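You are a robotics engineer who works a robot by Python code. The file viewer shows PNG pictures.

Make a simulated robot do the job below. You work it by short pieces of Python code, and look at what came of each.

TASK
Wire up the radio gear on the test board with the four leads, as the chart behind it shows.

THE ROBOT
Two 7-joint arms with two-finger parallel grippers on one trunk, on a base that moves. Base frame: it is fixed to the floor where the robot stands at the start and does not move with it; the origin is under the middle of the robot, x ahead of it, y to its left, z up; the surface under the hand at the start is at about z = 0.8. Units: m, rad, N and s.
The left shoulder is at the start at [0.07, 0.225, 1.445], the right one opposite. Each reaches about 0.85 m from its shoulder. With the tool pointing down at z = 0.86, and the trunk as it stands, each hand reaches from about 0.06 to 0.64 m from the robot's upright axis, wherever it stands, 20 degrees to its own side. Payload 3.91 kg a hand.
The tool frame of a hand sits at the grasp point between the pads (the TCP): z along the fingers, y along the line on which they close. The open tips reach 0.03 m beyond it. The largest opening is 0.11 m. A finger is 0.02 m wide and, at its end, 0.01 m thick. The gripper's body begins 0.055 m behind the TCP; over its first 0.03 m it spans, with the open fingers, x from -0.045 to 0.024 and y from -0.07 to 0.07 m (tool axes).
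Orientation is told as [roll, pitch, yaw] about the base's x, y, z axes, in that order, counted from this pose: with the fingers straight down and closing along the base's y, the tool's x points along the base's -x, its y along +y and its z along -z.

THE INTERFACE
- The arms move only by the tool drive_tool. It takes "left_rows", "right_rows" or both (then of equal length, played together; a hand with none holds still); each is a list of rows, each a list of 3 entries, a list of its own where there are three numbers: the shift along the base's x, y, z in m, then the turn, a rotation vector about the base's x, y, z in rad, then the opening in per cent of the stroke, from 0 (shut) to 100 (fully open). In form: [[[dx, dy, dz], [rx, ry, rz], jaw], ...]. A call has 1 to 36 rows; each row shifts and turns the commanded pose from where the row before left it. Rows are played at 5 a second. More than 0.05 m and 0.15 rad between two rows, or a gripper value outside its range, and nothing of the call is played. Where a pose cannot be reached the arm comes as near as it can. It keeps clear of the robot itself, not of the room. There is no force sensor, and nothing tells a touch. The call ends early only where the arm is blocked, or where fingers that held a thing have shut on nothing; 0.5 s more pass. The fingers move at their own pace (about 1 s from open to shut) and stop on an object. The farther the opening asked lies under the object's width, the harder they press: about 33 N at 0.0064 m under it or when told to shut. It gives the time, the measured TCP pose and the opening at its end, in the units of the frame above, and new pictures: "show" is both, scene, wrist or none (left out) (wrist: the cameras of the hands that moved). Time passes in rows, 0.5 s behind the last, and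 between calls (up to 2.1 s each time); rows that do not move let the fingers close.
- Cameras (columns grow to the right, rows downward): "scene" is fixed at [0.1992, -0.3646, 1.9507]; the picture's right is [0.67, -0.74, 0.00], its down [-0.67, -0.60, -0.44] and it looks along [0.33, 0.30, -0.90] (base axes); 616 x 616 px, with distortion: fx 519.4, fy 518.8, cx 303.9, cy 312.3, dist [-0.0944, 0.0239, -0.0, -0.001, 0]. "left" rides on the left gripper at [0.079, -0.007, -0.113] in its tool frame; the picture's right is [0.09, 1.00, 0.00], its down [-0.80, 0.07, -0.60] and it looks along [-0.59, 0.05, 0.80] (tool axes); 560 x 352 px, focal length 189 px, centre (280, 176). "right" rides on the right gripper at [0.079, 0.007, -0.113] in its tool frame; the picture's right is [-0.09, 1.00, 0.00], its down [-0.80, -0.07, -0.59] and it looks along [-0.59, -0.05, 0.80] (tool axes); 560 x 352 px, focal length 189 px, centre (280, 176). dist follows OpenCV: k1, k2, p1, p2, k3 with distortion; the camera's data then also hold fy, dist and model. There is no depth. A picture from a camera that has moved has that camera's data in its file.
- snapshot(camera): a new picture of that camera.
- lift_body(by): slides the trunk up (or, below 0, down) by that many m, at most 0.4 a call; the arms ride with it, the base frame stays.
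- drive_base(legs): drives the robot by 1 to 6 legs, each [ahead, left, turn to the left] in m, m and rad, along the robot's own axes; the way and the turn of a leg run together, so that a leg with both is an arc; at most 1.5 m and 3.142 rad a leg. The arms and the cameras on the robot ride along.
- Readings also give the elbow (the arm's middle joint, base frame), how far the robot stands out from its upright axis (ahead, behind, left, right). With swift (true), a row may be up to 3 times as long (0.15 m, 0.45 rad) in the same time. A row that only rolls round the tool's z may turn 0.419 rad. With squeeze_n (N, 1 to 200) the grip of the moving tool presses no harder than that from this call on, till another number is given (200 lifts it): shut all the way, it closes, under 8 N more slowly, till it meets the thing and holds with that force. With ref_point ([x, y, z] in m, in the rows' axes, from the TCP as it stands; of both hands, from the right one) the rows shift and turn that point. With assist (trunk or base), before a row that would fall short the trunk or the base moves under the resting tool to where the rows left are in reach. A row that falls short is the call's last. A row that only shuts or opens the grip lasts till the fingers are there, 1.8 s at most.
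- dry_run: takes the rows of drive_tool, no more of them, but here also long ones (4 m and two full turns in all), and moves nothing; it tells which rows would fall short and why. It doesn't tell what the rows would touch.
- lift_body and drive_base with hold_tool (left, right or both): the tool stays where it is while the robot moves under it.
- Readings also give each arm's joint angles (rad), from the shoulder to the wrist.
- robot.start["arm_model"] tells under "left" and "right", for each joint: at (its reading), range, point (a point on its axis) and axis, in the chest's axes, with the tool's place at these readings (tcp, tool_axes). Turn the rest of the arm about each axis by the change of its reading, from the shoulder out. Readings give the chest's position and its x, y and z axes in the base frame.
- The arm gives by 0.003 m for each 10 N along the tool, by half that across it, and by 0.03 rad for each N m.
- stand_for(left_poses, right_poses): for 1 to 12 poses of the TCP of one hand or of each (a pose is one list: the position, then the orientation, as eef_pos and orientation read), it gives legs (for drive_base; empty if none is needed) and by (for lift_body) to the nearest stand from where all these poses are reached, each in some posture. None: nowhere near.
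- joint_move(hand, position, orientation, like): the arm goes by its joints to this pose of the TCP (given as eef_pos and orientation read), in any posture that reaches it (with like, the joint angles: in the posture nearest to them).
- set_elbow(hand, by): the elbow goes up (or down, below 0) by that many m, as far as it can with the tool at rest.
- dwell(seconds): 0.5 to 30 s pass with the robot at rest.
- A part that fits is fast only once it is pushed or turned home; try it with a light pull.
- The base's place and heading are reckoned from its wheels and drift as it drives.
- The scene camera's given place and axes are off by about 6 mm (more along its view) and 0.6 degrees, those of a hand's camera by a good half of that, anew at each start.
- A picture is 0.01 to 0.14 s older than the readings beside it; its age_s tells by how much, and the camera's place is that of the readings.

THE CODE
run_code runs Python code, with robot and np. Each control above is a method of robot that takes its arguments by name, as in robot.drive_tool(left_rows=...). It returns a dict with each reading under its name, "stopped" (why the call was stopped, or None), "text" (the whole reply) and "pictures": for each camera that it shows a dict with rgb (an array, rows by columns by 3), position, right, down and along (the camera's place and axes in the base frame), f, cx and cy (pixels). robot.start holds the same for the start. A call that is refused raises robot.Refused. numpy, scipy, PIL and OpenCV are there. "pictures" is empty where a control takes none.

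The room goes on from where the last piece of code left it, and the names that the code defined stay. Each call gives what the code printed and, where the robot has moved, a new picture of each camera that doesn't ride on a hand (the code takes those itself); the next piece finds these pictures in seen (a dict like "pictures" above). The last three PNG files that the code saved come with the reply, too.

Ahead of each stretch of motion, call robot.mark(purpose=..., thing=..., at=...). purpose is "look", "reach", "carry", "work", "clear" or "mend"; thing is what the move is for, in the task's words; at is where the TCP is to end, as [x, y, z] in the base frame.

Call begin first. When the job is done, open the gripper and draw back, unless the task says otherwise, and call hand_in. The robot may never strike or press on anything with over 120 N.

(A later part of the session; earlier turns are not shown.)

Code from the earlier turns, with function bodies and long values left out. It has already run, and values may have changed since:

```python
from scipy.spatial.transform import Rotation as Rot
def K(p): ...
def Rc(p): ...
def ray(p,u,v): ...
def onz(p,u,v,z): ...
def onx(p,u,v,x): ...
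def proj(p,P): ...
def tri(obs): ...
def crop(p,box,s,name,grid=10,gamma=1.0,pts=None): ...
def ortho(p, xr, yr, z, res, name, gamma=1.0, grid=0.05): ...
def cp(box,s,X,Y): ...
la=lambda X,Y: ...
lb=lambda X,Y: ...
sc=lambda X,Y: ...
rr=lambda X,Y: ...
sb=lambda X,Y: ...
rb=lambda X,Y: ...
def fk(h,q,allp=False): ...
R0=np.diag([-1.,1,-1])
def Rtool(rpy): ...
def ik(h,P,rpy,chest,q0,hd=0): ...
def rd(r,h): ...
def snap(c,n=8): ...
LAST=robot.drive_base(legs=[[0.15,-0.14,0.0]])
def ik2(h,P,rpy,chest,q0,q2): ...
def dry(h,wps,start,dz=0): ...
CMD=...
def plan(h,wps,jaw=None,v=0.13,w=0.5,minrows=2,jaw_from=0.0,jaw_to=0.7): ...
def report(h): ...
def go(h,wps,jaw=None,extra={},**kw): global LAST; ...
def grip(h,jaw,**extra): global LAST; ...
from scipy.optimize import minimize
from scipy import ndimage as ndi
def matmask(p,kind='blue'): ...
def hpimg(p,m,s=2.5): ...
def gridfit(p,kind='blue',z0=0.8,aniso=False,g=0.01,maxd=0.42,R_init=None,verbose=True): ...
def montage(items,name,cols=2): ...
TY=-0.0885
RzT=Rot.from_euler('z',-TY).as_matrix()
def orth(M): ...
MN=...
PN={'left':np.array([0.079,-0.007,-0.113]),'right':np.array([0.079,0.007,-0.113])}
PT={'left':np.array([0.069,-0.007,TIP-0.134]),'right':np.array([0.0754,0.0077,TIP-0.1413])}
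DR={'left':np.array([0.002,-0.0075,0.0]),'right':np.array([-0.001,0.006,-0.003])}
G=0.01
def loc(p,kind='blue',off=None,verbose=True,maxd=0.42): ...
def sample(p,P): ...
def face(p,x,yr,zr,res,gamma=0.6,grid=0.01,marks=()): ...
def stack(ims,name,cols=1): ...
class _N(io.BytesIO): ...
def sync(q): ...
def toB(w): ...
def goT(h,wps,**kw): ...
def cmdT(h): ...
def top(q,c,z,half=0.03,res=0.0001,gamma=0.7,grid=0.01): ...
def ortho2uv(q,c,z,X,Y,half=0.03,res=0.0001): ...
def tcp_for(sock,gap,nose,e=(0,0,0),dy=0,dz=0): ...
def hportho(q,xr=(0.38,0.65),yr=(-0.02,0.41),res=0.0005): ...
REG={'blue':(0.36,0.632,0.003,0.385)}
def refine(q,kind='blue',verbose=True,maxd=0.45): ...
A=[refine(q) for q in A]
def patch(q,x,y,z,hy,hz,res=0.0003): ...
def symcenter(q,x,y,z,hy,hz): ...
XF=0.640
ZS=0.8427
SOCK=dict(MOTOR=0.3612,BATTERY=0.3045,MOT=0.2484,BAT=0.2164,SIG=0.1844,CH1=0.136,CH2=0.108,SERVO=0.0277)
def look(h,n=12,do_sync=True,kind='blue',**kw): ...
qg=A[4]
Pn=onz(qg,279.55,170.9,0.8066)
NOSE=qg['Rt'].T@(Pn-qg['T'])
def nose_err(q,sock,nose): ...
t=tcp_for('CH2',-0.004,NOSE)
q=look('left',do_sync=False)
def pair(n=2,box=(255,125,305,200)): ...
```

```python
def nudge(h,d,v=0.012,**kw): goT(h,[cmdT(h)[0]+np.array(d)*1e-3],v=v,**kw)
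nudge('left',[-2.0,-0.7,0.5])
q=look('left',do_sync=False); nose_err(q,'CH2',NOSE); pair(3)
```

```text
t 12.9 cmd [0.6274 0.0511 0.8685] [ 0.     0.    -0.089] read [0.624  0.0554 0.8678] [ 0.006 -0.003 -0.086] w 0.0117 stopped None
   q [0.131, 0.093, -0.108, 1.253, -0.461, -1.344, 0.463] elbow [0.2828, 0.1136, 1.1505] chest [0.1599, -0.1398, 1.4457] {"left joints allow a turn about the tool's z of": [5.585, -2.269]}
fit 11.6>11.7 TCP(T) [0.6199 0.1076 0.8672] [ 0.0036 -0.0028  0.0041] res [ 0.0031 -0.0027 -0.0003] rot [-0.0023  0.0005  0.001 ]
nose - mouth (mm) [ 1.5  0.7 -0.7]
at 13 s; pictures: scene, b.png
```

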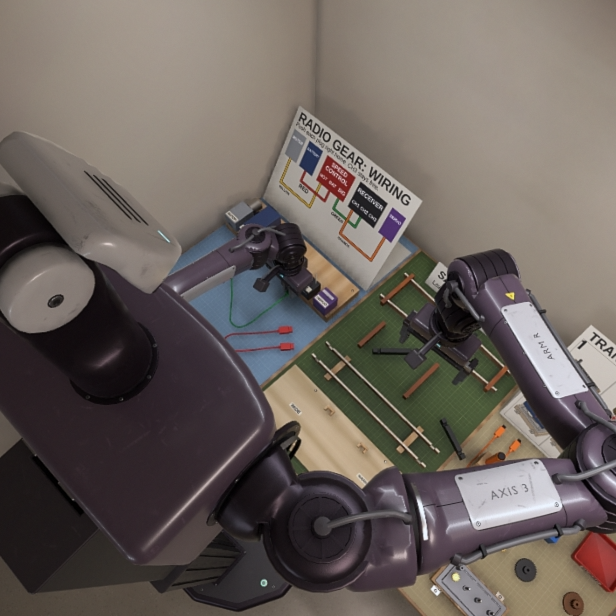

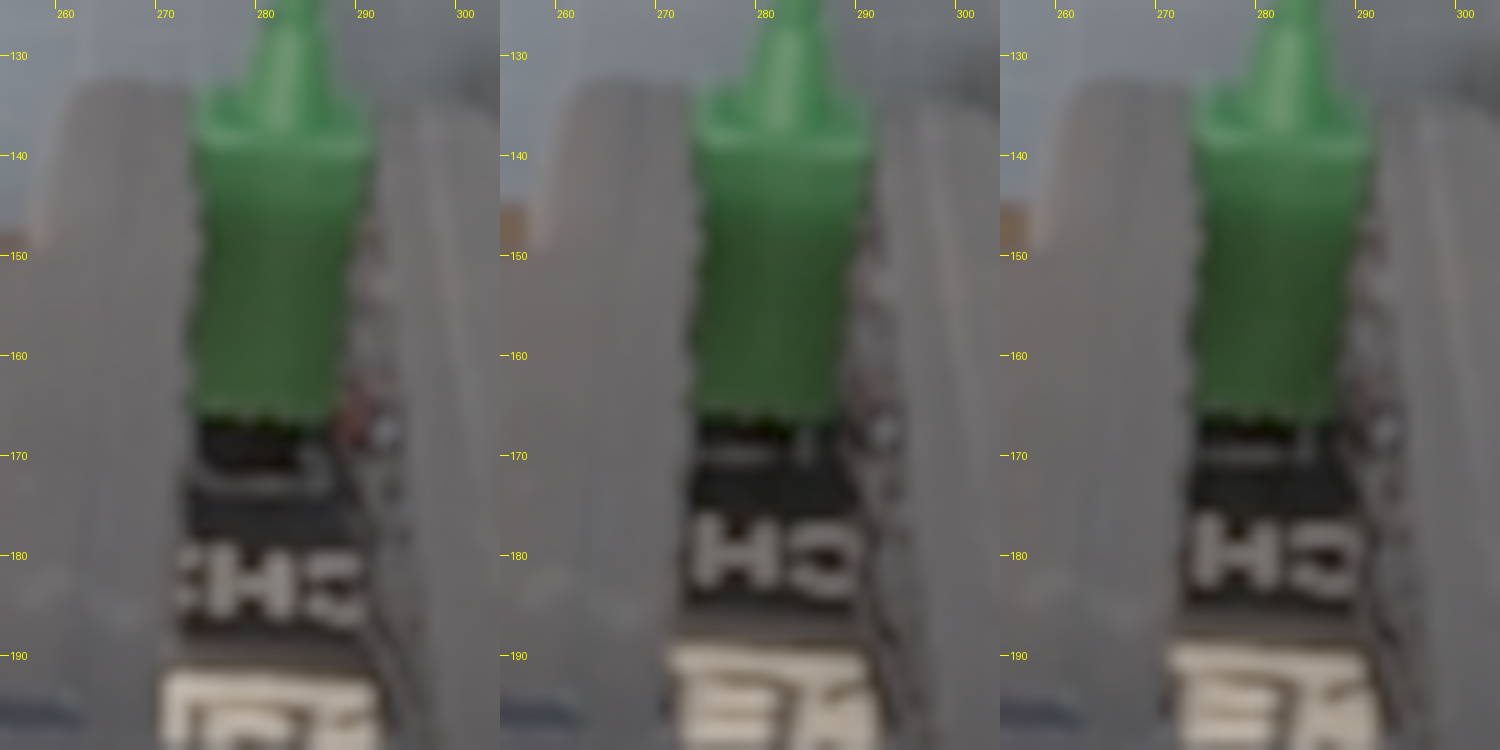

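```python
nudge('left',[4.5,0,0])
q=look('left',do_sync=False); nose_err(q,'CH2',NOSE); pair(3)
```

```text
t 13.8 cmd [0.6319 0.0507 0.8685] [ 0.     0.    -0.089] read [0.6272 0.0549 0.8681] [ 0.007  0.    -0.086] w 0.0117 stopped None
   q [0.145, 0.091, -0.11, 1.236, -0.459, -1.346, 0.461] elbow [0.2861, 0.108, 1.1521] chest [0.1571, -0.1392, 1.4445] {"left joints allow a turn about the tool's z of": [5.585, -2.269]}
fit 11.6>11.8 TCP(T) [0.6212 0.1072 0.8674] [0.0046 0.0022 0.0031] res [ 0.0022 -0.0024 -0.    ] rot [-0.0017  0.0018 -0.0001]
nose - mouth (mm) [ 2.8  0.3 -0.6]
at 14 s; pictures: scene, b.png
```

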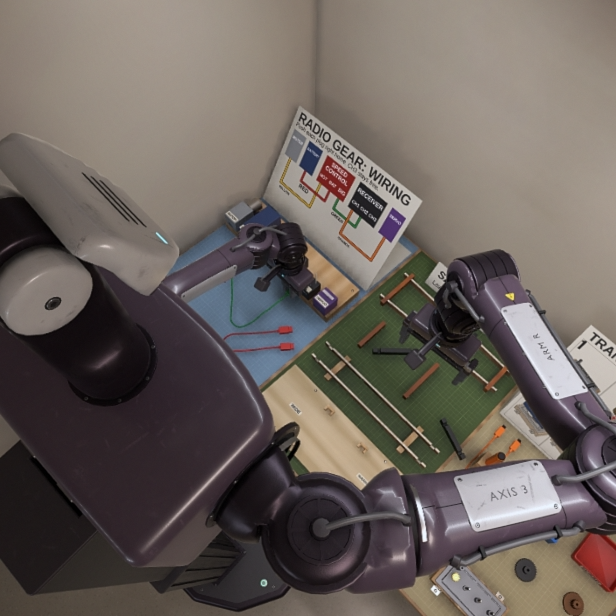

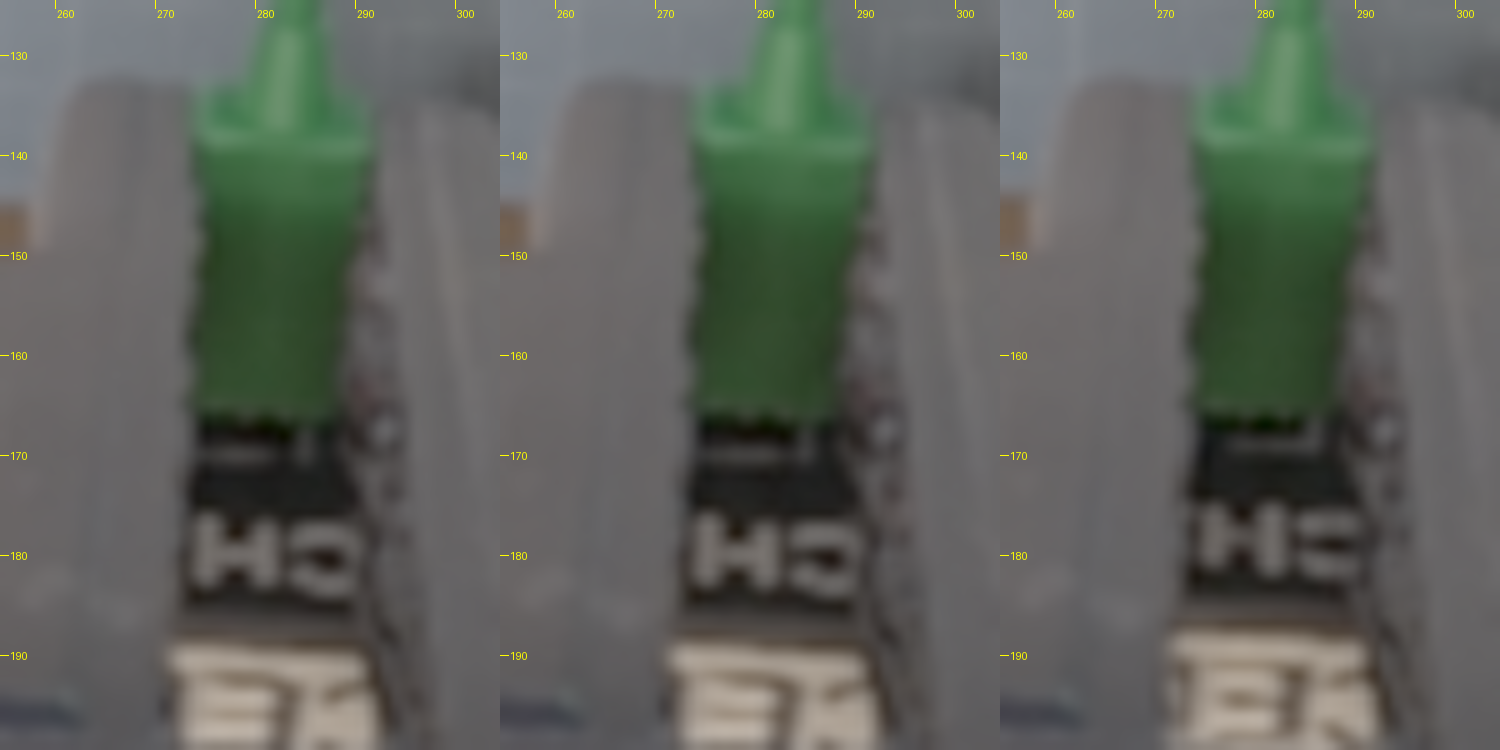

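```python
nudge('left',[3.5,0.2,-0.5])
q=look('left',do_sync=False); nose_err(q,'CH2',NOSE); pair(3)
```

```text
t 14.6 cmd [0.6354 0.0506 0.868 ] [ 0.     0.    -0.089] read [0.6296 0.0537 0.8673] [ 0.007 -0.002 -0.086] w 0.0117 stopped None
   q [0.159, 0.089, -0.113, 1.22, -0.456, -1.342, 0.459] elbow [0.2876, 0.109, 1.1545] chest [0.1569, -0.1392, 1.4444] {"left joints allow a turn about the tool's z of": [5.585, -2.269]}
fit 11.7>11.8 TCP(T) [0.6253 0.107  0.8674] [0.0044 0.0009 0.0037] res [ 0.0023 -0.0024  0.0005] rot [-0.0021  0.0028  0.0005]
nose - mouth (mm) [ 6.9  0.2 -0.6]
at 15 s; pictures: scene, b.png
```

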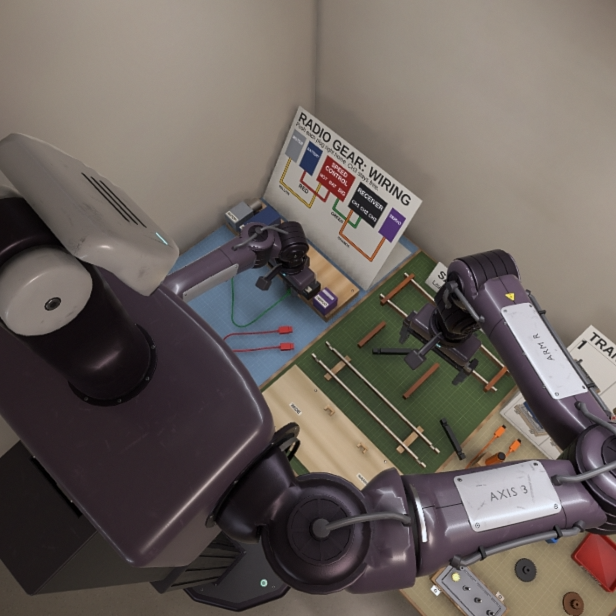

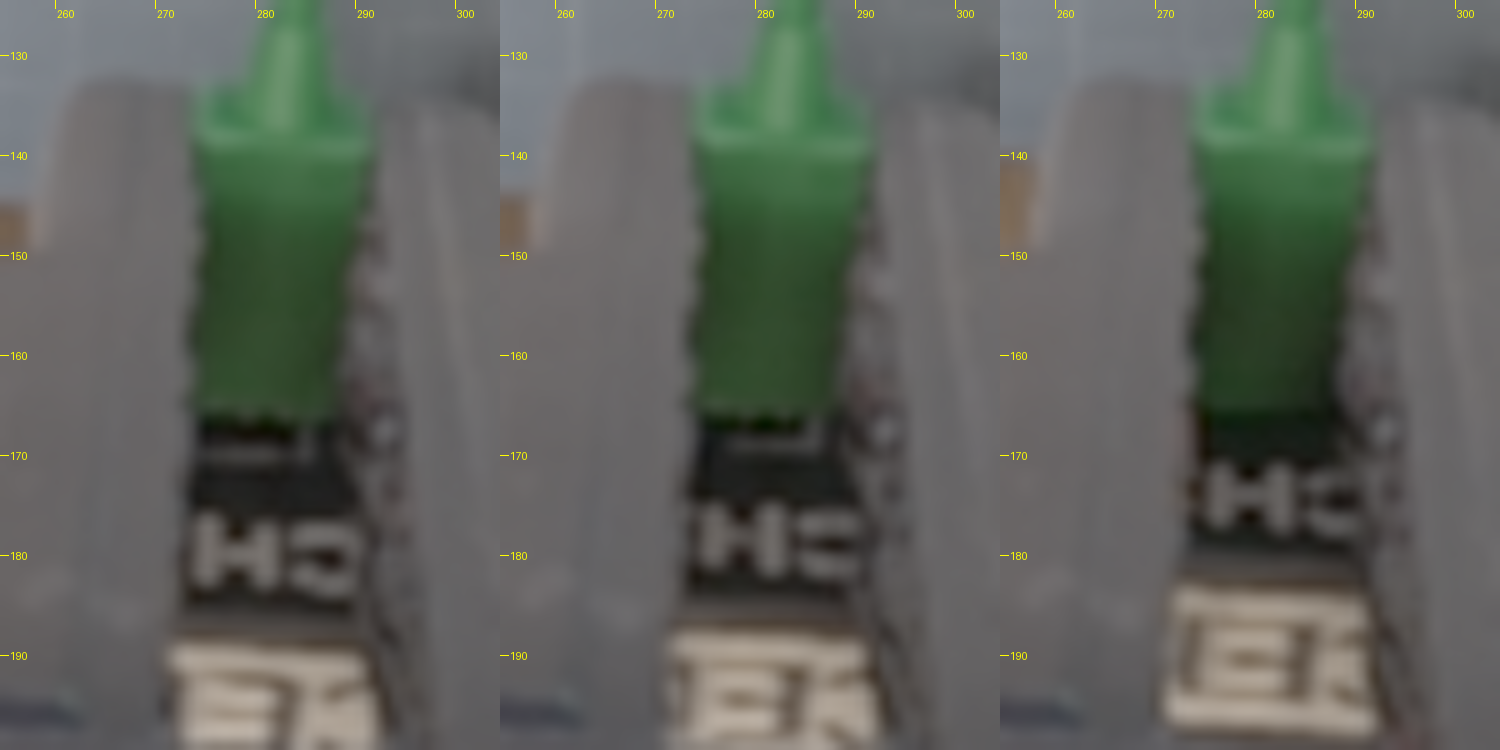

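```python
nudge('left',[2.2,0,0])
q=look('left',do_sync=False); nose_err(q,'CH2',NOSE); pair(3)
```

```text
t 15.2 cmd [0.6376 0.0504 0.868 ] [ 0.     0.    -0.089] read [0.6303 0.0534 0.8678] [ 0.007  0.002 -0.088] w 0.0117 stopped None
   q [0.166, 0.089, -0.112, 1.21, -0.457, -1.344, 0.456] elbow [0.2899, 0.1085, 1.1495] chest [0.1553, -0.1408, 1.4454] {"left joints allow a turn about the tool's z of": [5.585, -2.269]}
fit 11.8>11.9 TCP(T) [0.6259 0.1071 0.8674] [0.0043 0.0033 0.0019] res [ 0.0027 -0.0018 -0.0001] rot [-0.0029  0.0006  0.001 ]
nose - mouth (mm) [ 7.4  0.2 -0.6]
at 15 s; pictures: scene, b.png
```

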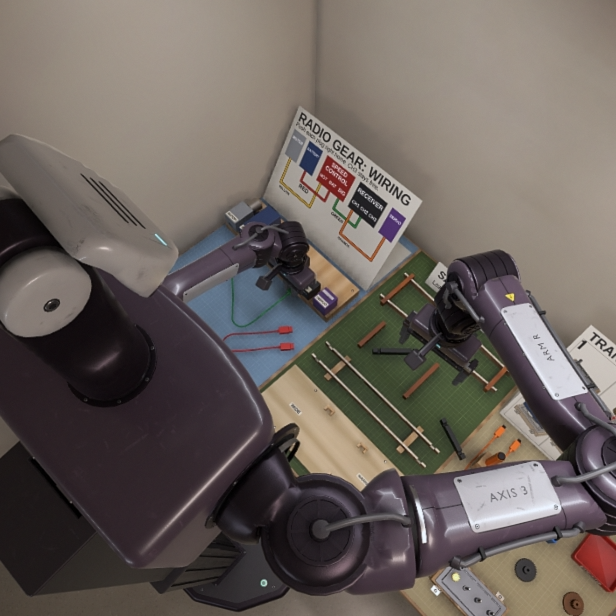

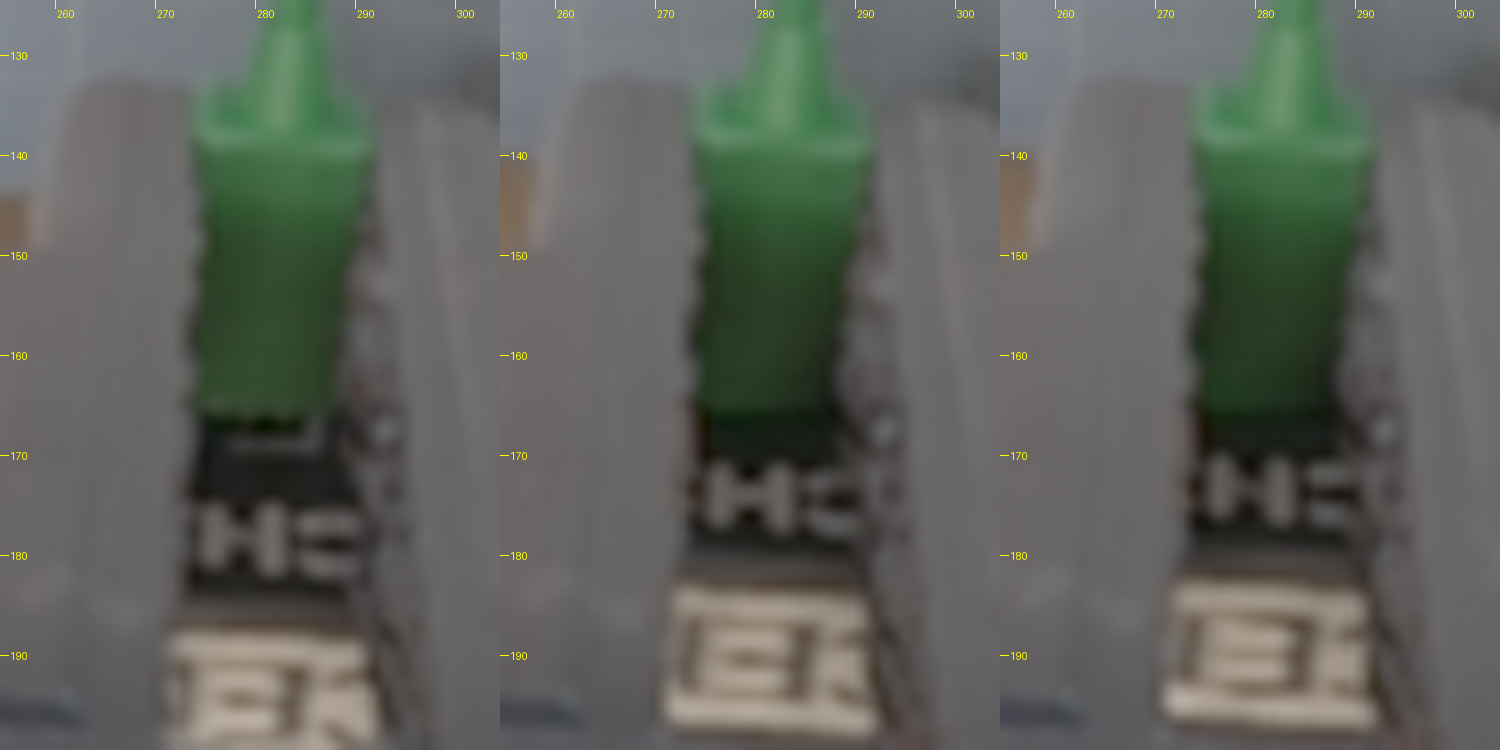

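```python
nudge('left',[1.8,0,0])
q=look('left',do_sync=False); nose_err(q,'CH2',NOSE); pair(3)
```

```text
t 15.9 cmd [0.6394 0.0502 0.868 ] [ 0.     0.    -0.089] read [0.6304 0.0534 0.8678] [ 0.008  0.006 -0.088] w 0.0117 stopped None
   q [0.173, 0.087, -0.112, 1.201, -0.457, -1.347, 0.456] elbow [0.2956, 0.1078, 1.1554] chest [0.154, -0.1411, 1.4444] {"left joints allow a turn about the tool's z of": [5.585, -2.269]}
fit 11.7>11.9 TCP(T) [0.6261 0.1071 0.8675] [0.0048 0.0089 0.0018] res [ 0.0025 -0.0021 -0.0002] rot [-0.003   0.0025  0.0009]
nose - mouth (mm) [ 7.5  0.2 -0.7]
at 16 s; pictures: scene, b.png
```

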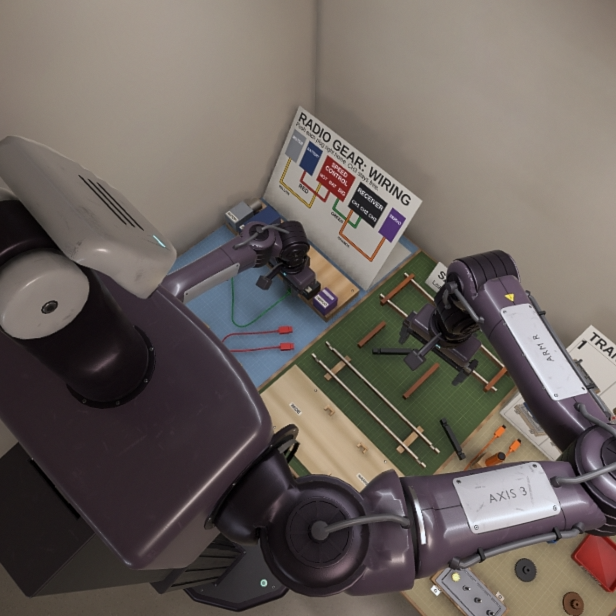

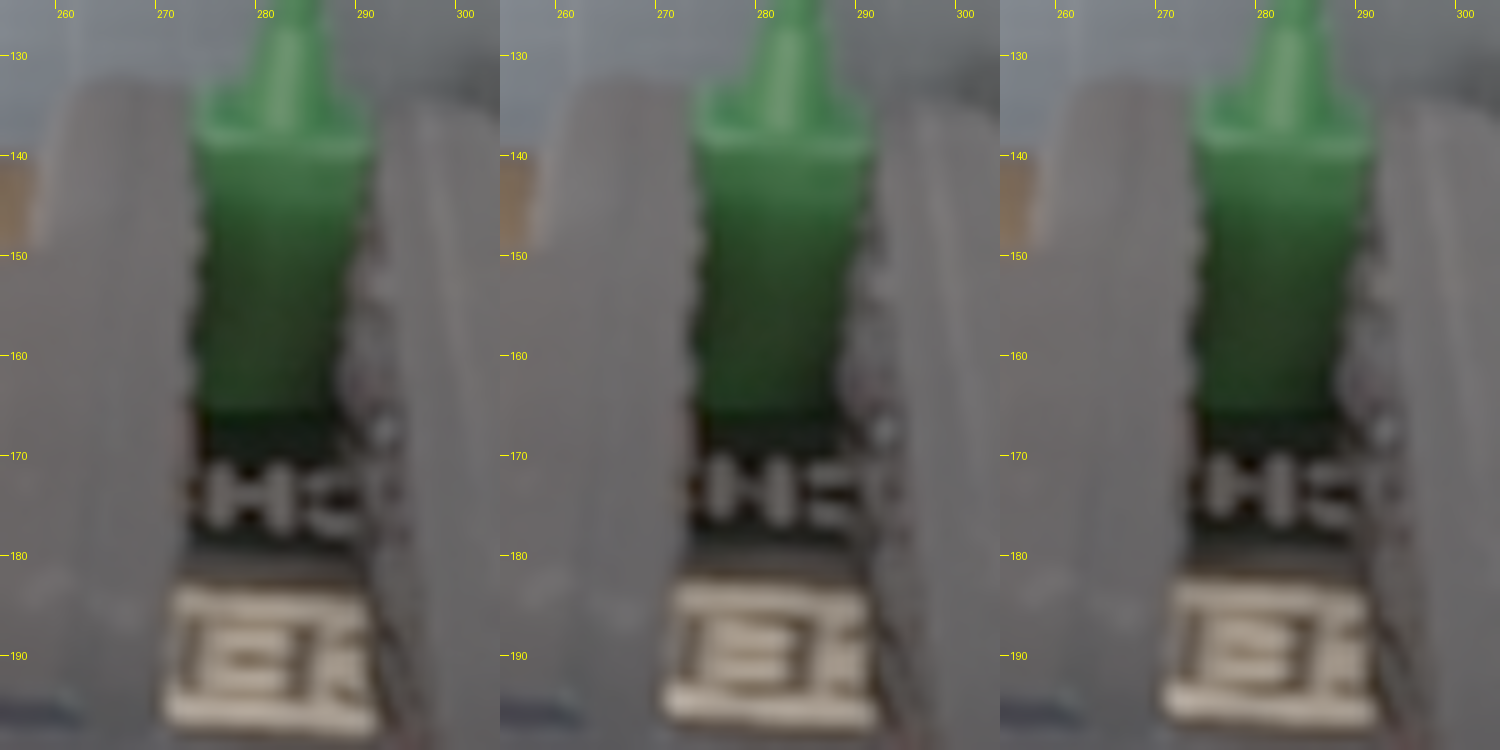

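```python
nudge('left',[-7.7,0.2,0],v=0.02)
q=look('left',do_sync=False); nose_err(q,'CH2',NOSE); pair(2)
print(cmdT('left'))
ortho(q,(0.5,0.65),(0.0,0.36),0.809,0.00025,'a.png',gamma=0.7,grid=0.02)
```

```text
t 16.8 cmd [0.6317 0.0511 0.868 ] [ 0.     0.    -0.089] read [0.63   0.0535 0.8676] [ 0.005 -0.006 -0.086] w 0.0117 stopped None
   q [0.148, 0.093, -0.112, 1.234, -0.456, -1.337, 0.459] elbow [0.2862, 0.112, 1.1529] chest [0.1592, -0.1391, 1.4452] {"left joints allow a turn about the tool's z of": [5.585, -2.269]}
fit 11.8>11.9 TCP(T) [0.6258 0.1071 0.8673] [ 0.003  -0.0051  0.0029] res [ 0.0027 -0.0014 -0.0001] rot [-0.0018  0.0019  0.0006]
nose - mouth (mm) [ 7.5  0.2 -0.6]
(array([0.62472459, 0.10676115, 0.86796916]), array([ 0.00000000e+00,  0.00000000e+00, -1.38777878e-17]))
at 17 s; pictures: scene, b.png, a.png
```

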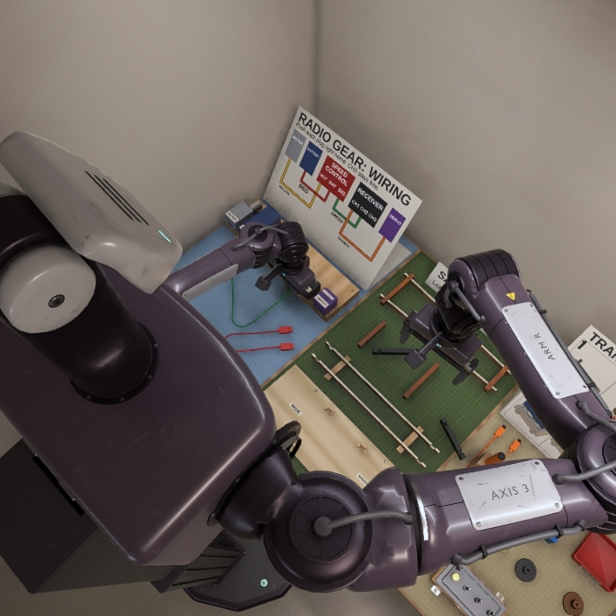

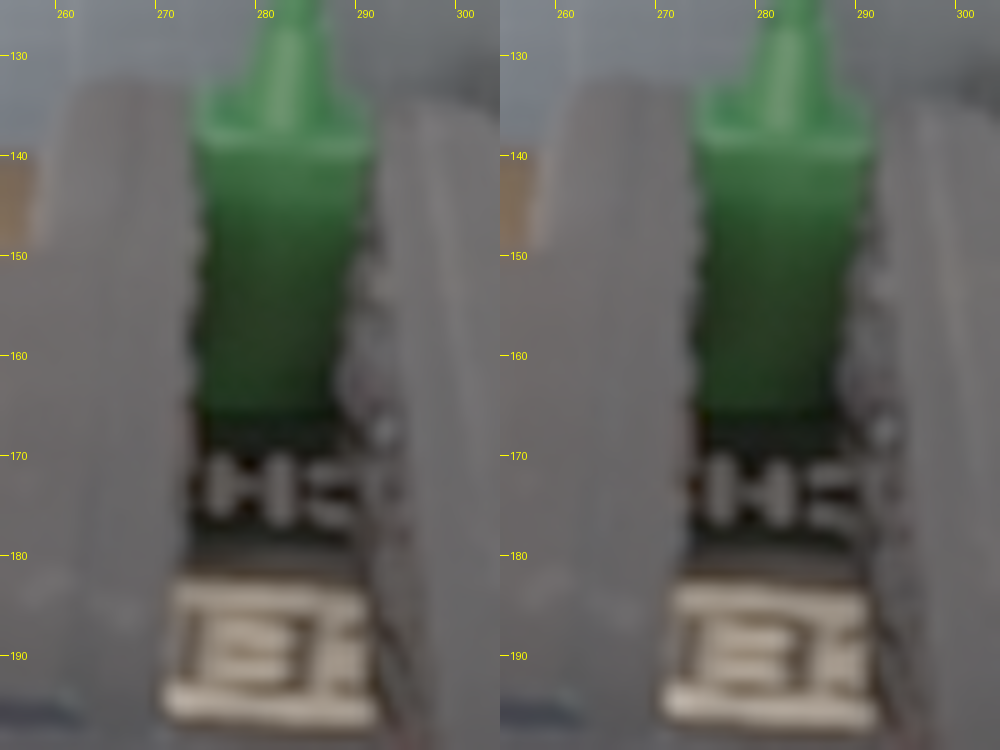

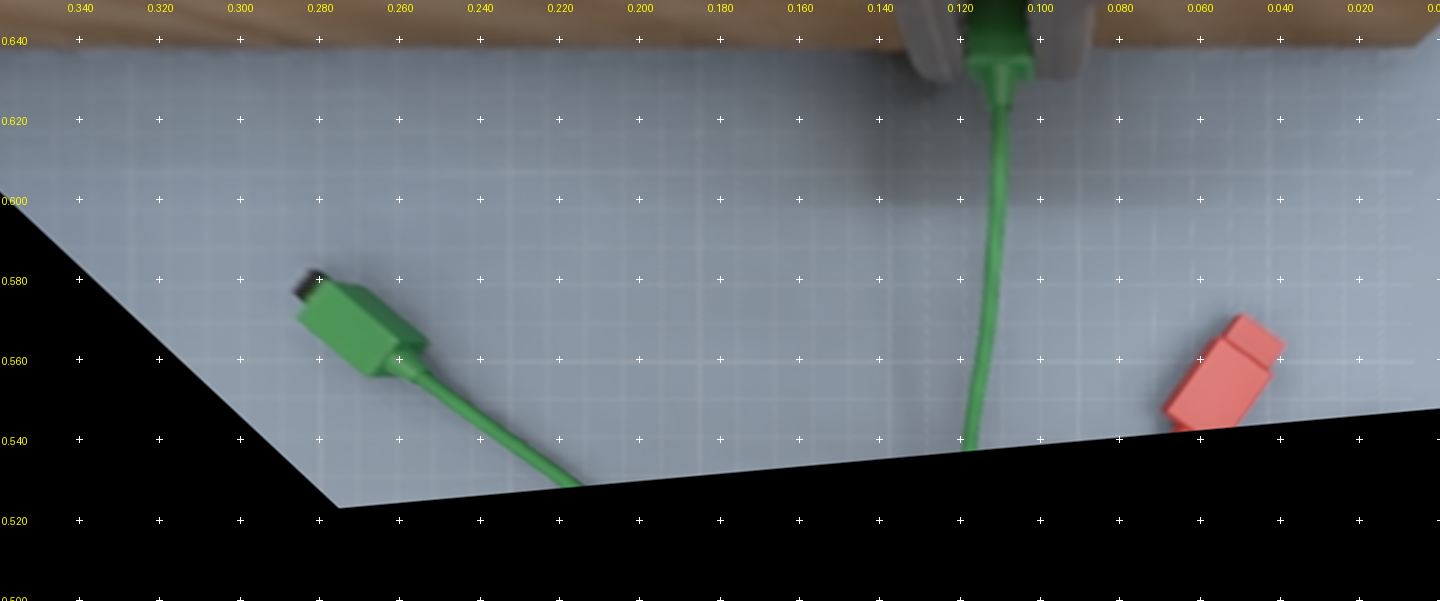

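```python
def release(h,jaw,fwd=0.001):
    global LAST
    d=RzT.T@np.array([fwd,0,0])
    LAST=robot.drive_tool(**{h+'_rows':[[d.tolist(),[0,0,0],CMD[h][2]],[[0,0,0],[0,0,0],float(jaw)]]}); CMD[h][0]=CMD[h][0]+d; CMD[h][2]=float(jaw); print('w',LAST[h+'_width'])
ZS=0.8421
T0=cmdT('left')[0]
robot.mark(purpose='clear',thing='green lead plug in CH2',at=toB(T0+[-0.003,0,0.022]))
release('left',22)
gp=np.array([0.568,0.2725]); gy=0.87
g=gp-0.002*np.array([np.cos(gy),np.sin(gy)])
robot.mark(purpose='reach',thing='green lead, second plug',at=toB([*g,0.83]))
goT('left',[[*(T0+[-0.001,0,0.02]),0],[0.595,0.19,0.893,0.42],[*g,0.849,gy]],jaw=26,v=0.11,w=0.55)
q=look('left')
crop(q,(0,0,560,260),2.5,'a.png',grid=20)
stack([top(q,gp,0.809),crop(q,(250,110,310,170),10,_N(),gamma=0.6)],'b.png',2)
```

```text
w 0.0238
t 21.0 cmd [0.5884 0.2198 0.849 ] [0.    0.    0.782] read [0.586  0.2224 0.8503] [ 0.008 -0.003  0.776] w 0.0265 stopped None
   q [0.049, 0.103, 0.328, 1.251, -0.302, -1.316, 0.737] elbow [0.2553, 0.1217, 1.1456] chest [0.1587, -0.1386, 1.4447] {"left joints allow a turn about the tool's z of": [6.109, -2.443]}
fit 11.7>12.8 TCP(T) [0.5689 0.2709 0.8502] [ 0.0045 -0.002   0.8645] res [ 0.0044 -0.0029 -0.    ] rot [-0.0029  0.0019  0.0001]
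at 21 s; pictures: scene, a.png, b.png
```

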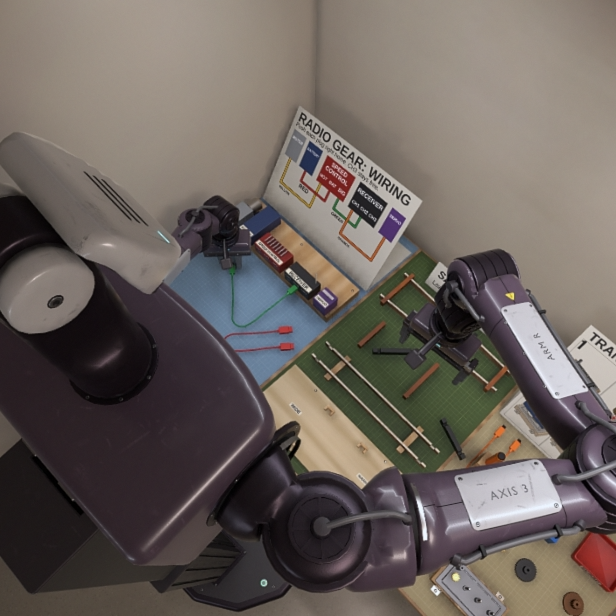

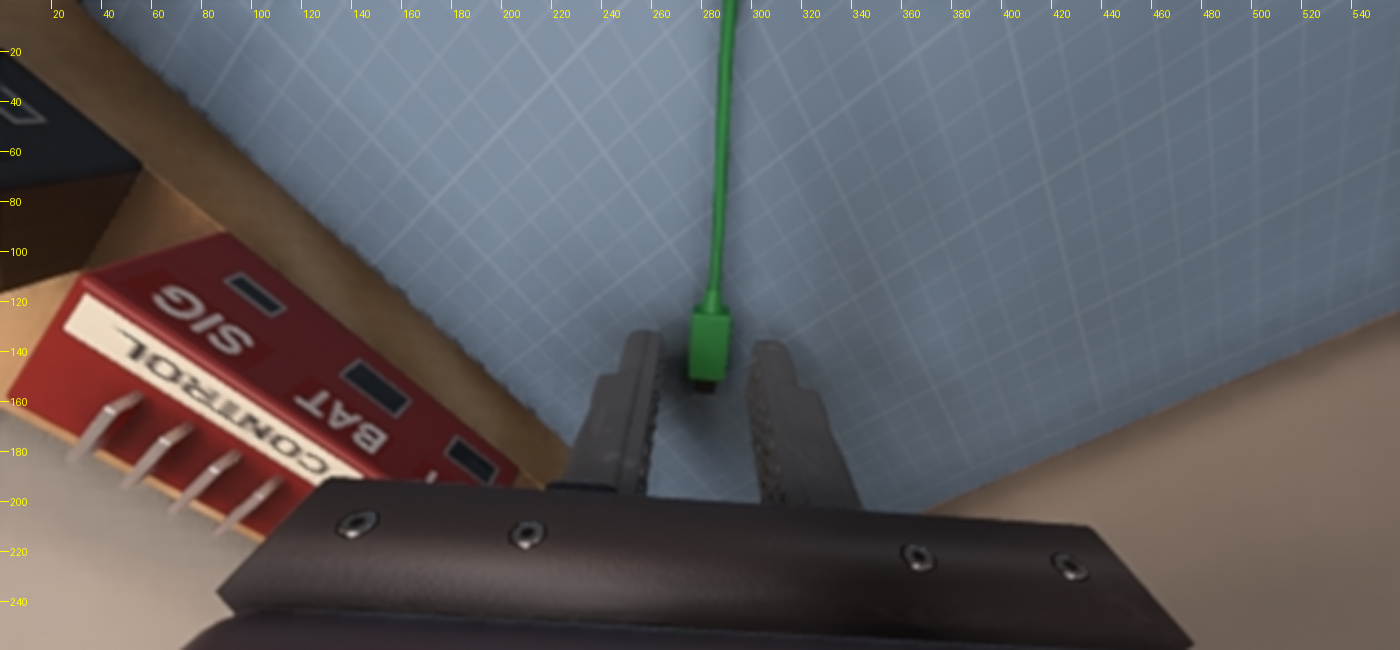

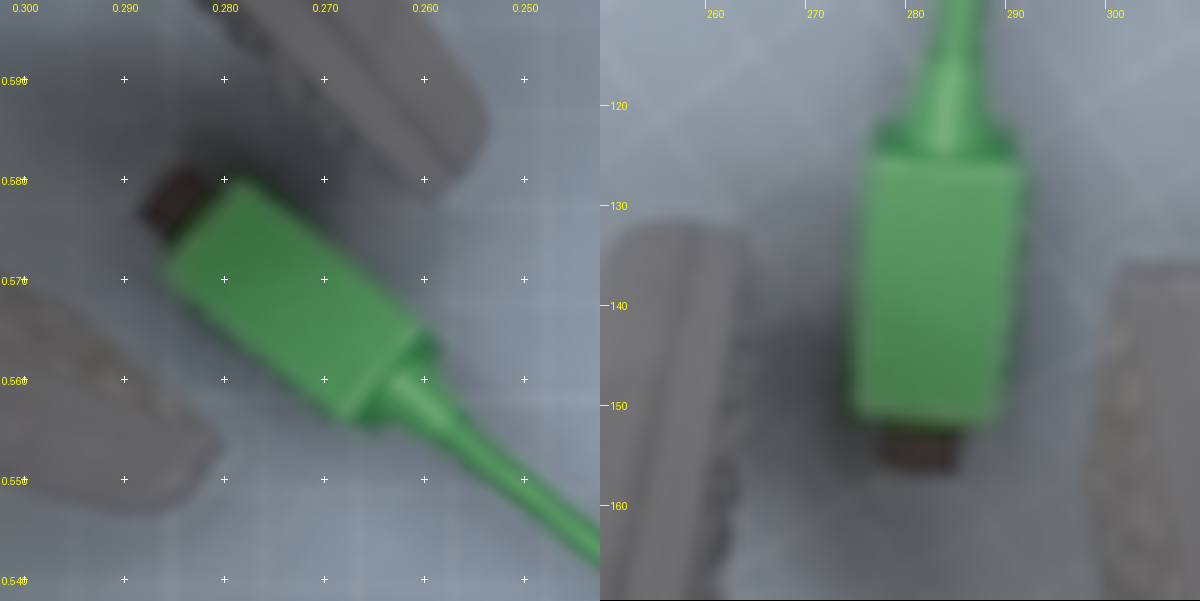

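```python
def from_top(c,corners,half=0.03,res=0.0001):
    P=np.array([[c[0]+half-Y*res,c[1]+half-X*res] for X,Y in corners]); d=P[:2].mean(0)-P[2:].mean(0)
    print('centre',P.mean(0).round(4),'yaw',round(np.arctan2(d[1],d[0]),3),'L',np.linalg.norm(d).round(4),'W',np.linalg.norm(P[0]-P[1]).round(4)); return P.mean(0),np.arctan2(d[1],d[0])
def pick(h,c,yaw,back=0.0022,z=0.8295,**kw):
    g=c-back*np.array([np.cos(yaw),np.sin(yaw)])
    goT(h,[[*g,z,yaw]],v=0.05); grip(h,0); return look(h,**kw)
gp,gy=from_top(gp,[(243,173),(165,270),(342,425),(422,328)])
qg=pick('left',gp,gy)
stack([crop(A[4],(255,125,305,200),10,_N(),gamma=0.5),crop(qg,(255,125,305,200),10,_N(),gamma=0.5)],'b.png',2)
# refine sockets with the oblique view
for n,hy,hz in [('SIG',0.009,0.0065),('BAT',0.012,0.007)]:
    obs=[]
    for i in (0,2,5,-2):
        c,e=symcenter(A[i],0.640,SOCK[n],0.8425,hy,hz); print('  ',n,i,c.round(4),round(e,2)); obs.append((A[i],*proj(A[i],c)[0]))
    print(n,tri(obs))
```

```text
centre [0.5681 0.2732] yaw 0.854 L 0.0236 W 0.0124
t 22.2 cmd [0.5884 0.2204 0.8295] [0.    0.    0.766] read [0.5836 0.2248 0.8298] [ 0.    -0.001  0.768] w 0.0265 stopped None
   q [0.065, 0.117, 0.321, 1.166, -0.293, -1.248, 0.719] elbow [0.2601, 0.1261, 1.1494] chest [0.1576, -0.1402, 1.4458] {"left joints allow a turn about the tool's z of": [6.109, -2.443]}
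t 23.2 cmd [0.5884 0.2204 0.8295] [0.    0.    0.766] read [0.5836 0.2247 0.8299] [ 0.    -0.007  0.767] w 0.0119 stopped None
   q [0.058, 0.119, 0.314, 1.176, -0.29, -1.243, 0.721] elbow [0.2592, 0.1268, 1.1467] chest [0.1572, -0.1411, 1.4441] {"left joints allow a turn about the tool's z of": [6.109, -2.443]}
fit 12.4>13.5 TCP(T) [0.5651 0.2721 0.8295] [-0.002  -0.006   0.8556] res [ 0.0036 -0.0035 -0.0003] rot [-0.0017  0.0017 -0.0004]
   SIG 0 [0.64   0.1844 0.843 ] 0.89
   SIG 2 [0.64   0.1842 0.843 ] 0.35
   SIG 5 [0.64   0.1845 0.8427] 0.09
   SIG -2 [0.64   0.1841 0.8428] 0.01
SIG (array([0.63985277, 0.18426259, 0.84304913]), [array([-0.1, -0.1]), array([ 0.1, -0.1]), array([-0. ,  0.1]), array([0.1, 0.2])])
   BAT 0 [0.64   0.2162 0.8424] 0.46
   BAT 2 [0.64   0.2163 0.8427] 0.26
   BAT 5 [0.64   0.2166 0.8426] 0.06
   BAT -2 [0.64   0.2162 0.8429] 0.02
BAT (array([0.63970075, 0.21623174, 0.84301239]), [array([-0. ,  0.1]), array([-0., -0.]), array([ 0., -0.]), array([ 0.2, -0.1])])
at 23 s; pictures: scene, b.png
```

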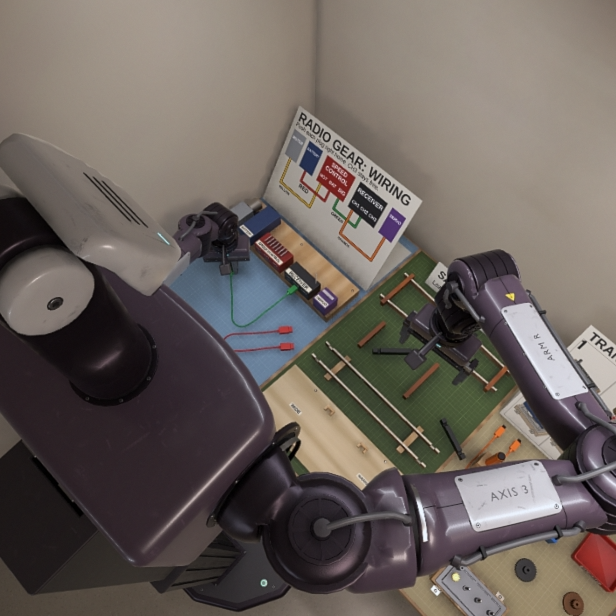

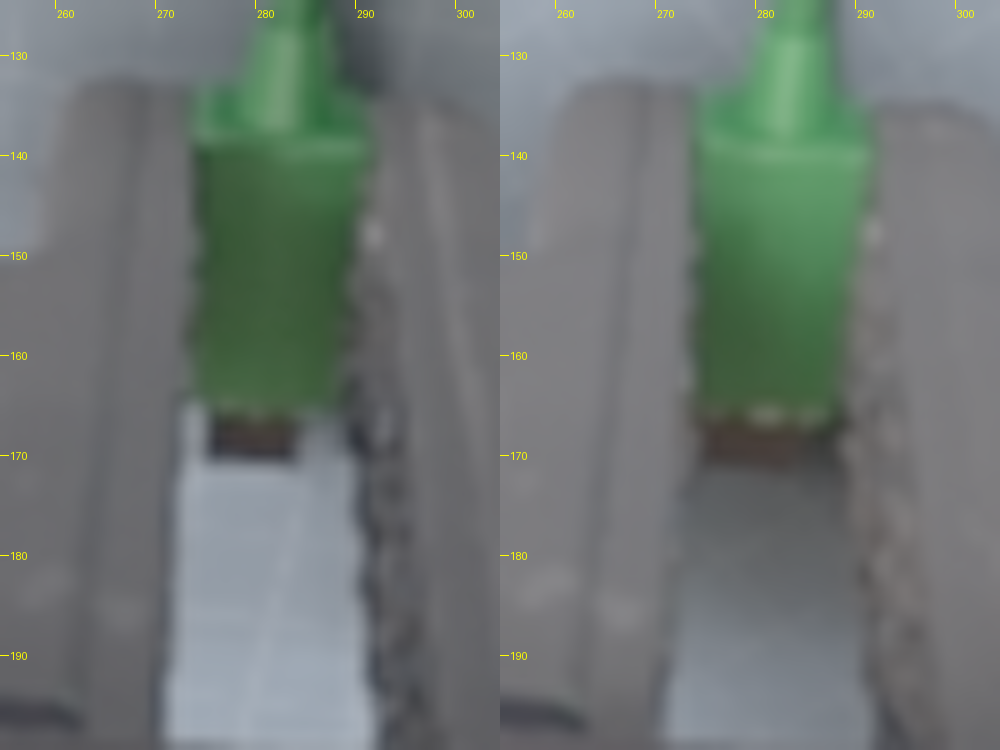

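```python
def nose_from(q,uv,ztop=0.8066,zc=0.8045):
    Pn=onz(q,*uv,ztop); Pn[2]=zc; n=q['Rt'].T@(Pn-q['T']); print('nose in tool',n.round(4)); return n
NOSE=nose_from(qg,(279.7,171.4))
t=tcp_for('SIG',0.004,NOSE)
robot.mark(purpose='carry',thing='green lead plug to speed control SIG',at=toB(t[:3]))
goT('left',[[0.572,0.258,0.85,0.68],[0.598,0.195,0.866,0.1],t],v=0.1,w=0.5)
q=look('left'); nose_err(q,'SIG',NOSE); pair(2)
crop(q,(0,0,560,260),2.5,'a.png',grid=20)
```

```text
nose in tool [-0.022   0.0011  0.0252]
t 25.7 cmd [0.6278 0.1283 0.8673] [ 0.     0.    -0.088] read [0.626  0.1307 0.8643] [-0.002  0.005 -0.086] w 0.0118 stopped None
   q [0.145, 0.145, 0.068, 1.206, -0.579, -1.323, 0.389] elbow [0.2846, 0.1291, 1.1523] chest [0.1577, -0.1397, 1.4441] {"left joints allow a turn about the tool's z of": [5.411, -2.793]}
fit 11.5>11.6 TCP(T) [0.6146 0.183  0.8646] [-0.0039  0.0059  0.0028] res [ 0.0022 -0.0021  0.0006] rot [-0.0021  0.0013  0.0005]
nose - mouth (mm) [-3.5 -0.3 -2.8]
at 26 s; pictures: scene, b.png, a.png
```

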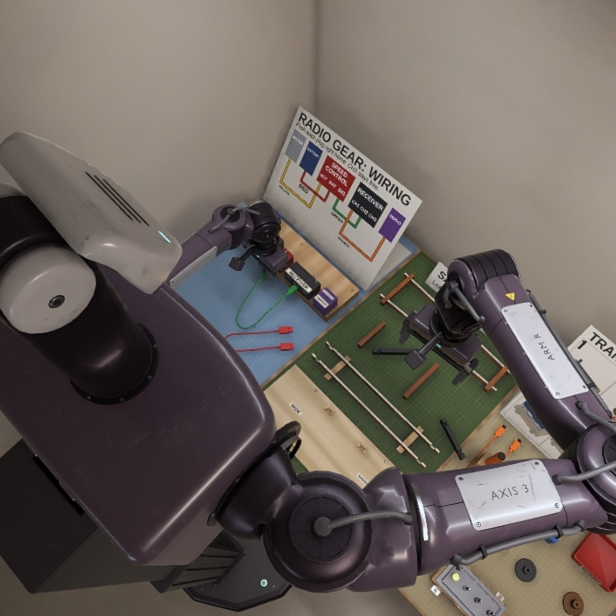

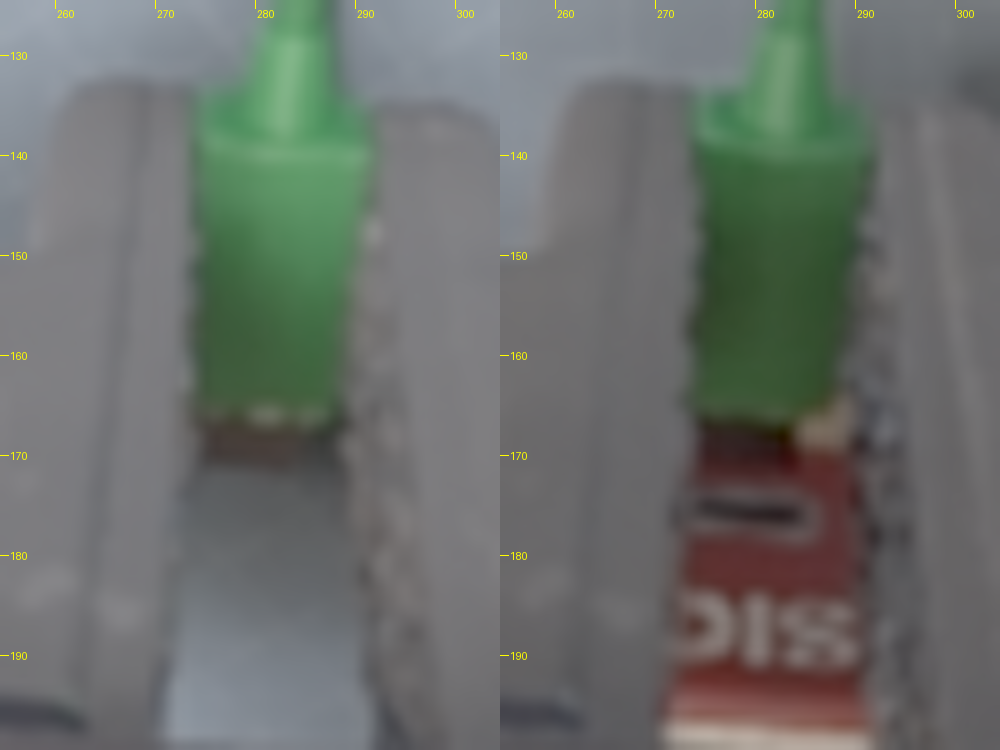

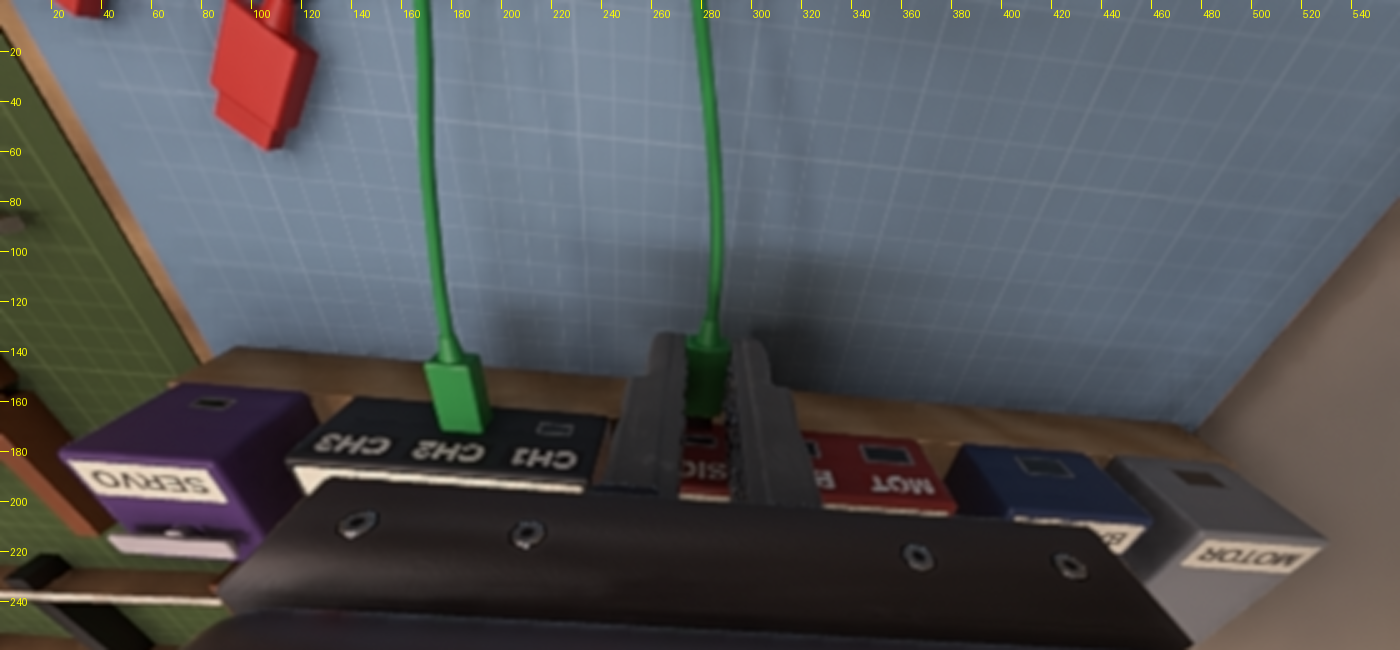

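```python
for n,hy,hz in [('SERVO',0.009,0.0065),('CH1',0.009,0.006),('MOT',0.012,0.007),('BATTERY',0.012,0.0075),('MOTOR',0.012,0.0075)]:
    print(n,symcenter(q,0.640,SOCK[n],0.8425,hy,hz))
iSIG=len(A)-1
robot.mark(purpose='work',thing='green lead plug into speed control SIG',at=toB(tcp_for('SIG',-0.0075,NOSE)[:3]))
goT('left',[tcp_for('SIG',0.0008,NOSE)],v=0.015)
q=look('left'); e=nose_err(q,'SIG',NOSE)
if max(abs(e[1]),abs(e[2]))<0.001:
    goT('left',[tcp_for('SIG',-0.0005,NOSE),tcp_for('SIG',-0.008,NOSE)],v=0.012)
    q=look('left',do_sync=False); e=nose_err(q,'SIG',NOSE)
pair(3)
```

```text
SERVO (array([0.64      , 0.02762888, 0.84271978]), np.float64(0.18439099192619324))
CH1 (array([0.64      , 0.13600105, 0.84251869]), np.float64(0.22242270410060883))
MOT (array([0.64      , 0.24841569, 0.84265569]), np.float64(0.03820483386516571))
BATTERY (array([0.64      , 0.30462697, 0.84291594]), np.float64(0.33370283246040344))
MOTOR (array([0.64      , 0.36169466, 0.84265864]), np.float64(0.04220110923051834))
t 26.4 cmd [0.631  0.128  0.8673] [ 0.     0.    -0.088] read [0.6274 0.1294 0.8676] [ 0.005  0.002 -0.086] w 0.0118 stopped None
   q [0.147, 0.148, 0.061, 1.211, -0.574, -1.326, 0.393] elbow [0.284, 0.1299, 1.1548] chest [0.1576, -0.1397, 1.4441] {"left joints allow a turn about the tool's z of": [5.411, -2.793]}
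fit 11.4>11.5 TCP(T) [0.6168 0.1834 0.8673] [0.0035 0.0016 0.0023] res [ 0.0023 -0.0023  0.0005] rot [-0.0021  0.0008 -0.0003]
nose - mouth (mm) [-1.2  0.2 -0. ]
t 27.7 cmd [0.6398 0.1272 0.8673] [ 0.     0.    -0.089] read [0.6327 0.1292 0.8682] [ 0.     0.006 -0.085] w 0.0118 stopped None
   q [0.175, 0.145, 0.061, 1.178, -0.572, -1.328, 0.386] elbow [0.2928, 0.128, 1.157] chest [0.1576, -0.1382, 1.4449] {"left joints allow a turn about the tool's z of": [5.411, -2.793]}
fit 11.4>11.6 TCP(T) [0.6216 0.1832 0.8675] [-0.0017  0.0079  0.0035] res [ 0.0026 -0.0019  0.0001] rot [-0.0012  0.0022 -0.0006]
nose - mouth (mm) [ 3.4 -0.1  0.1]
at 28 s; pictures: scene, b.png
```

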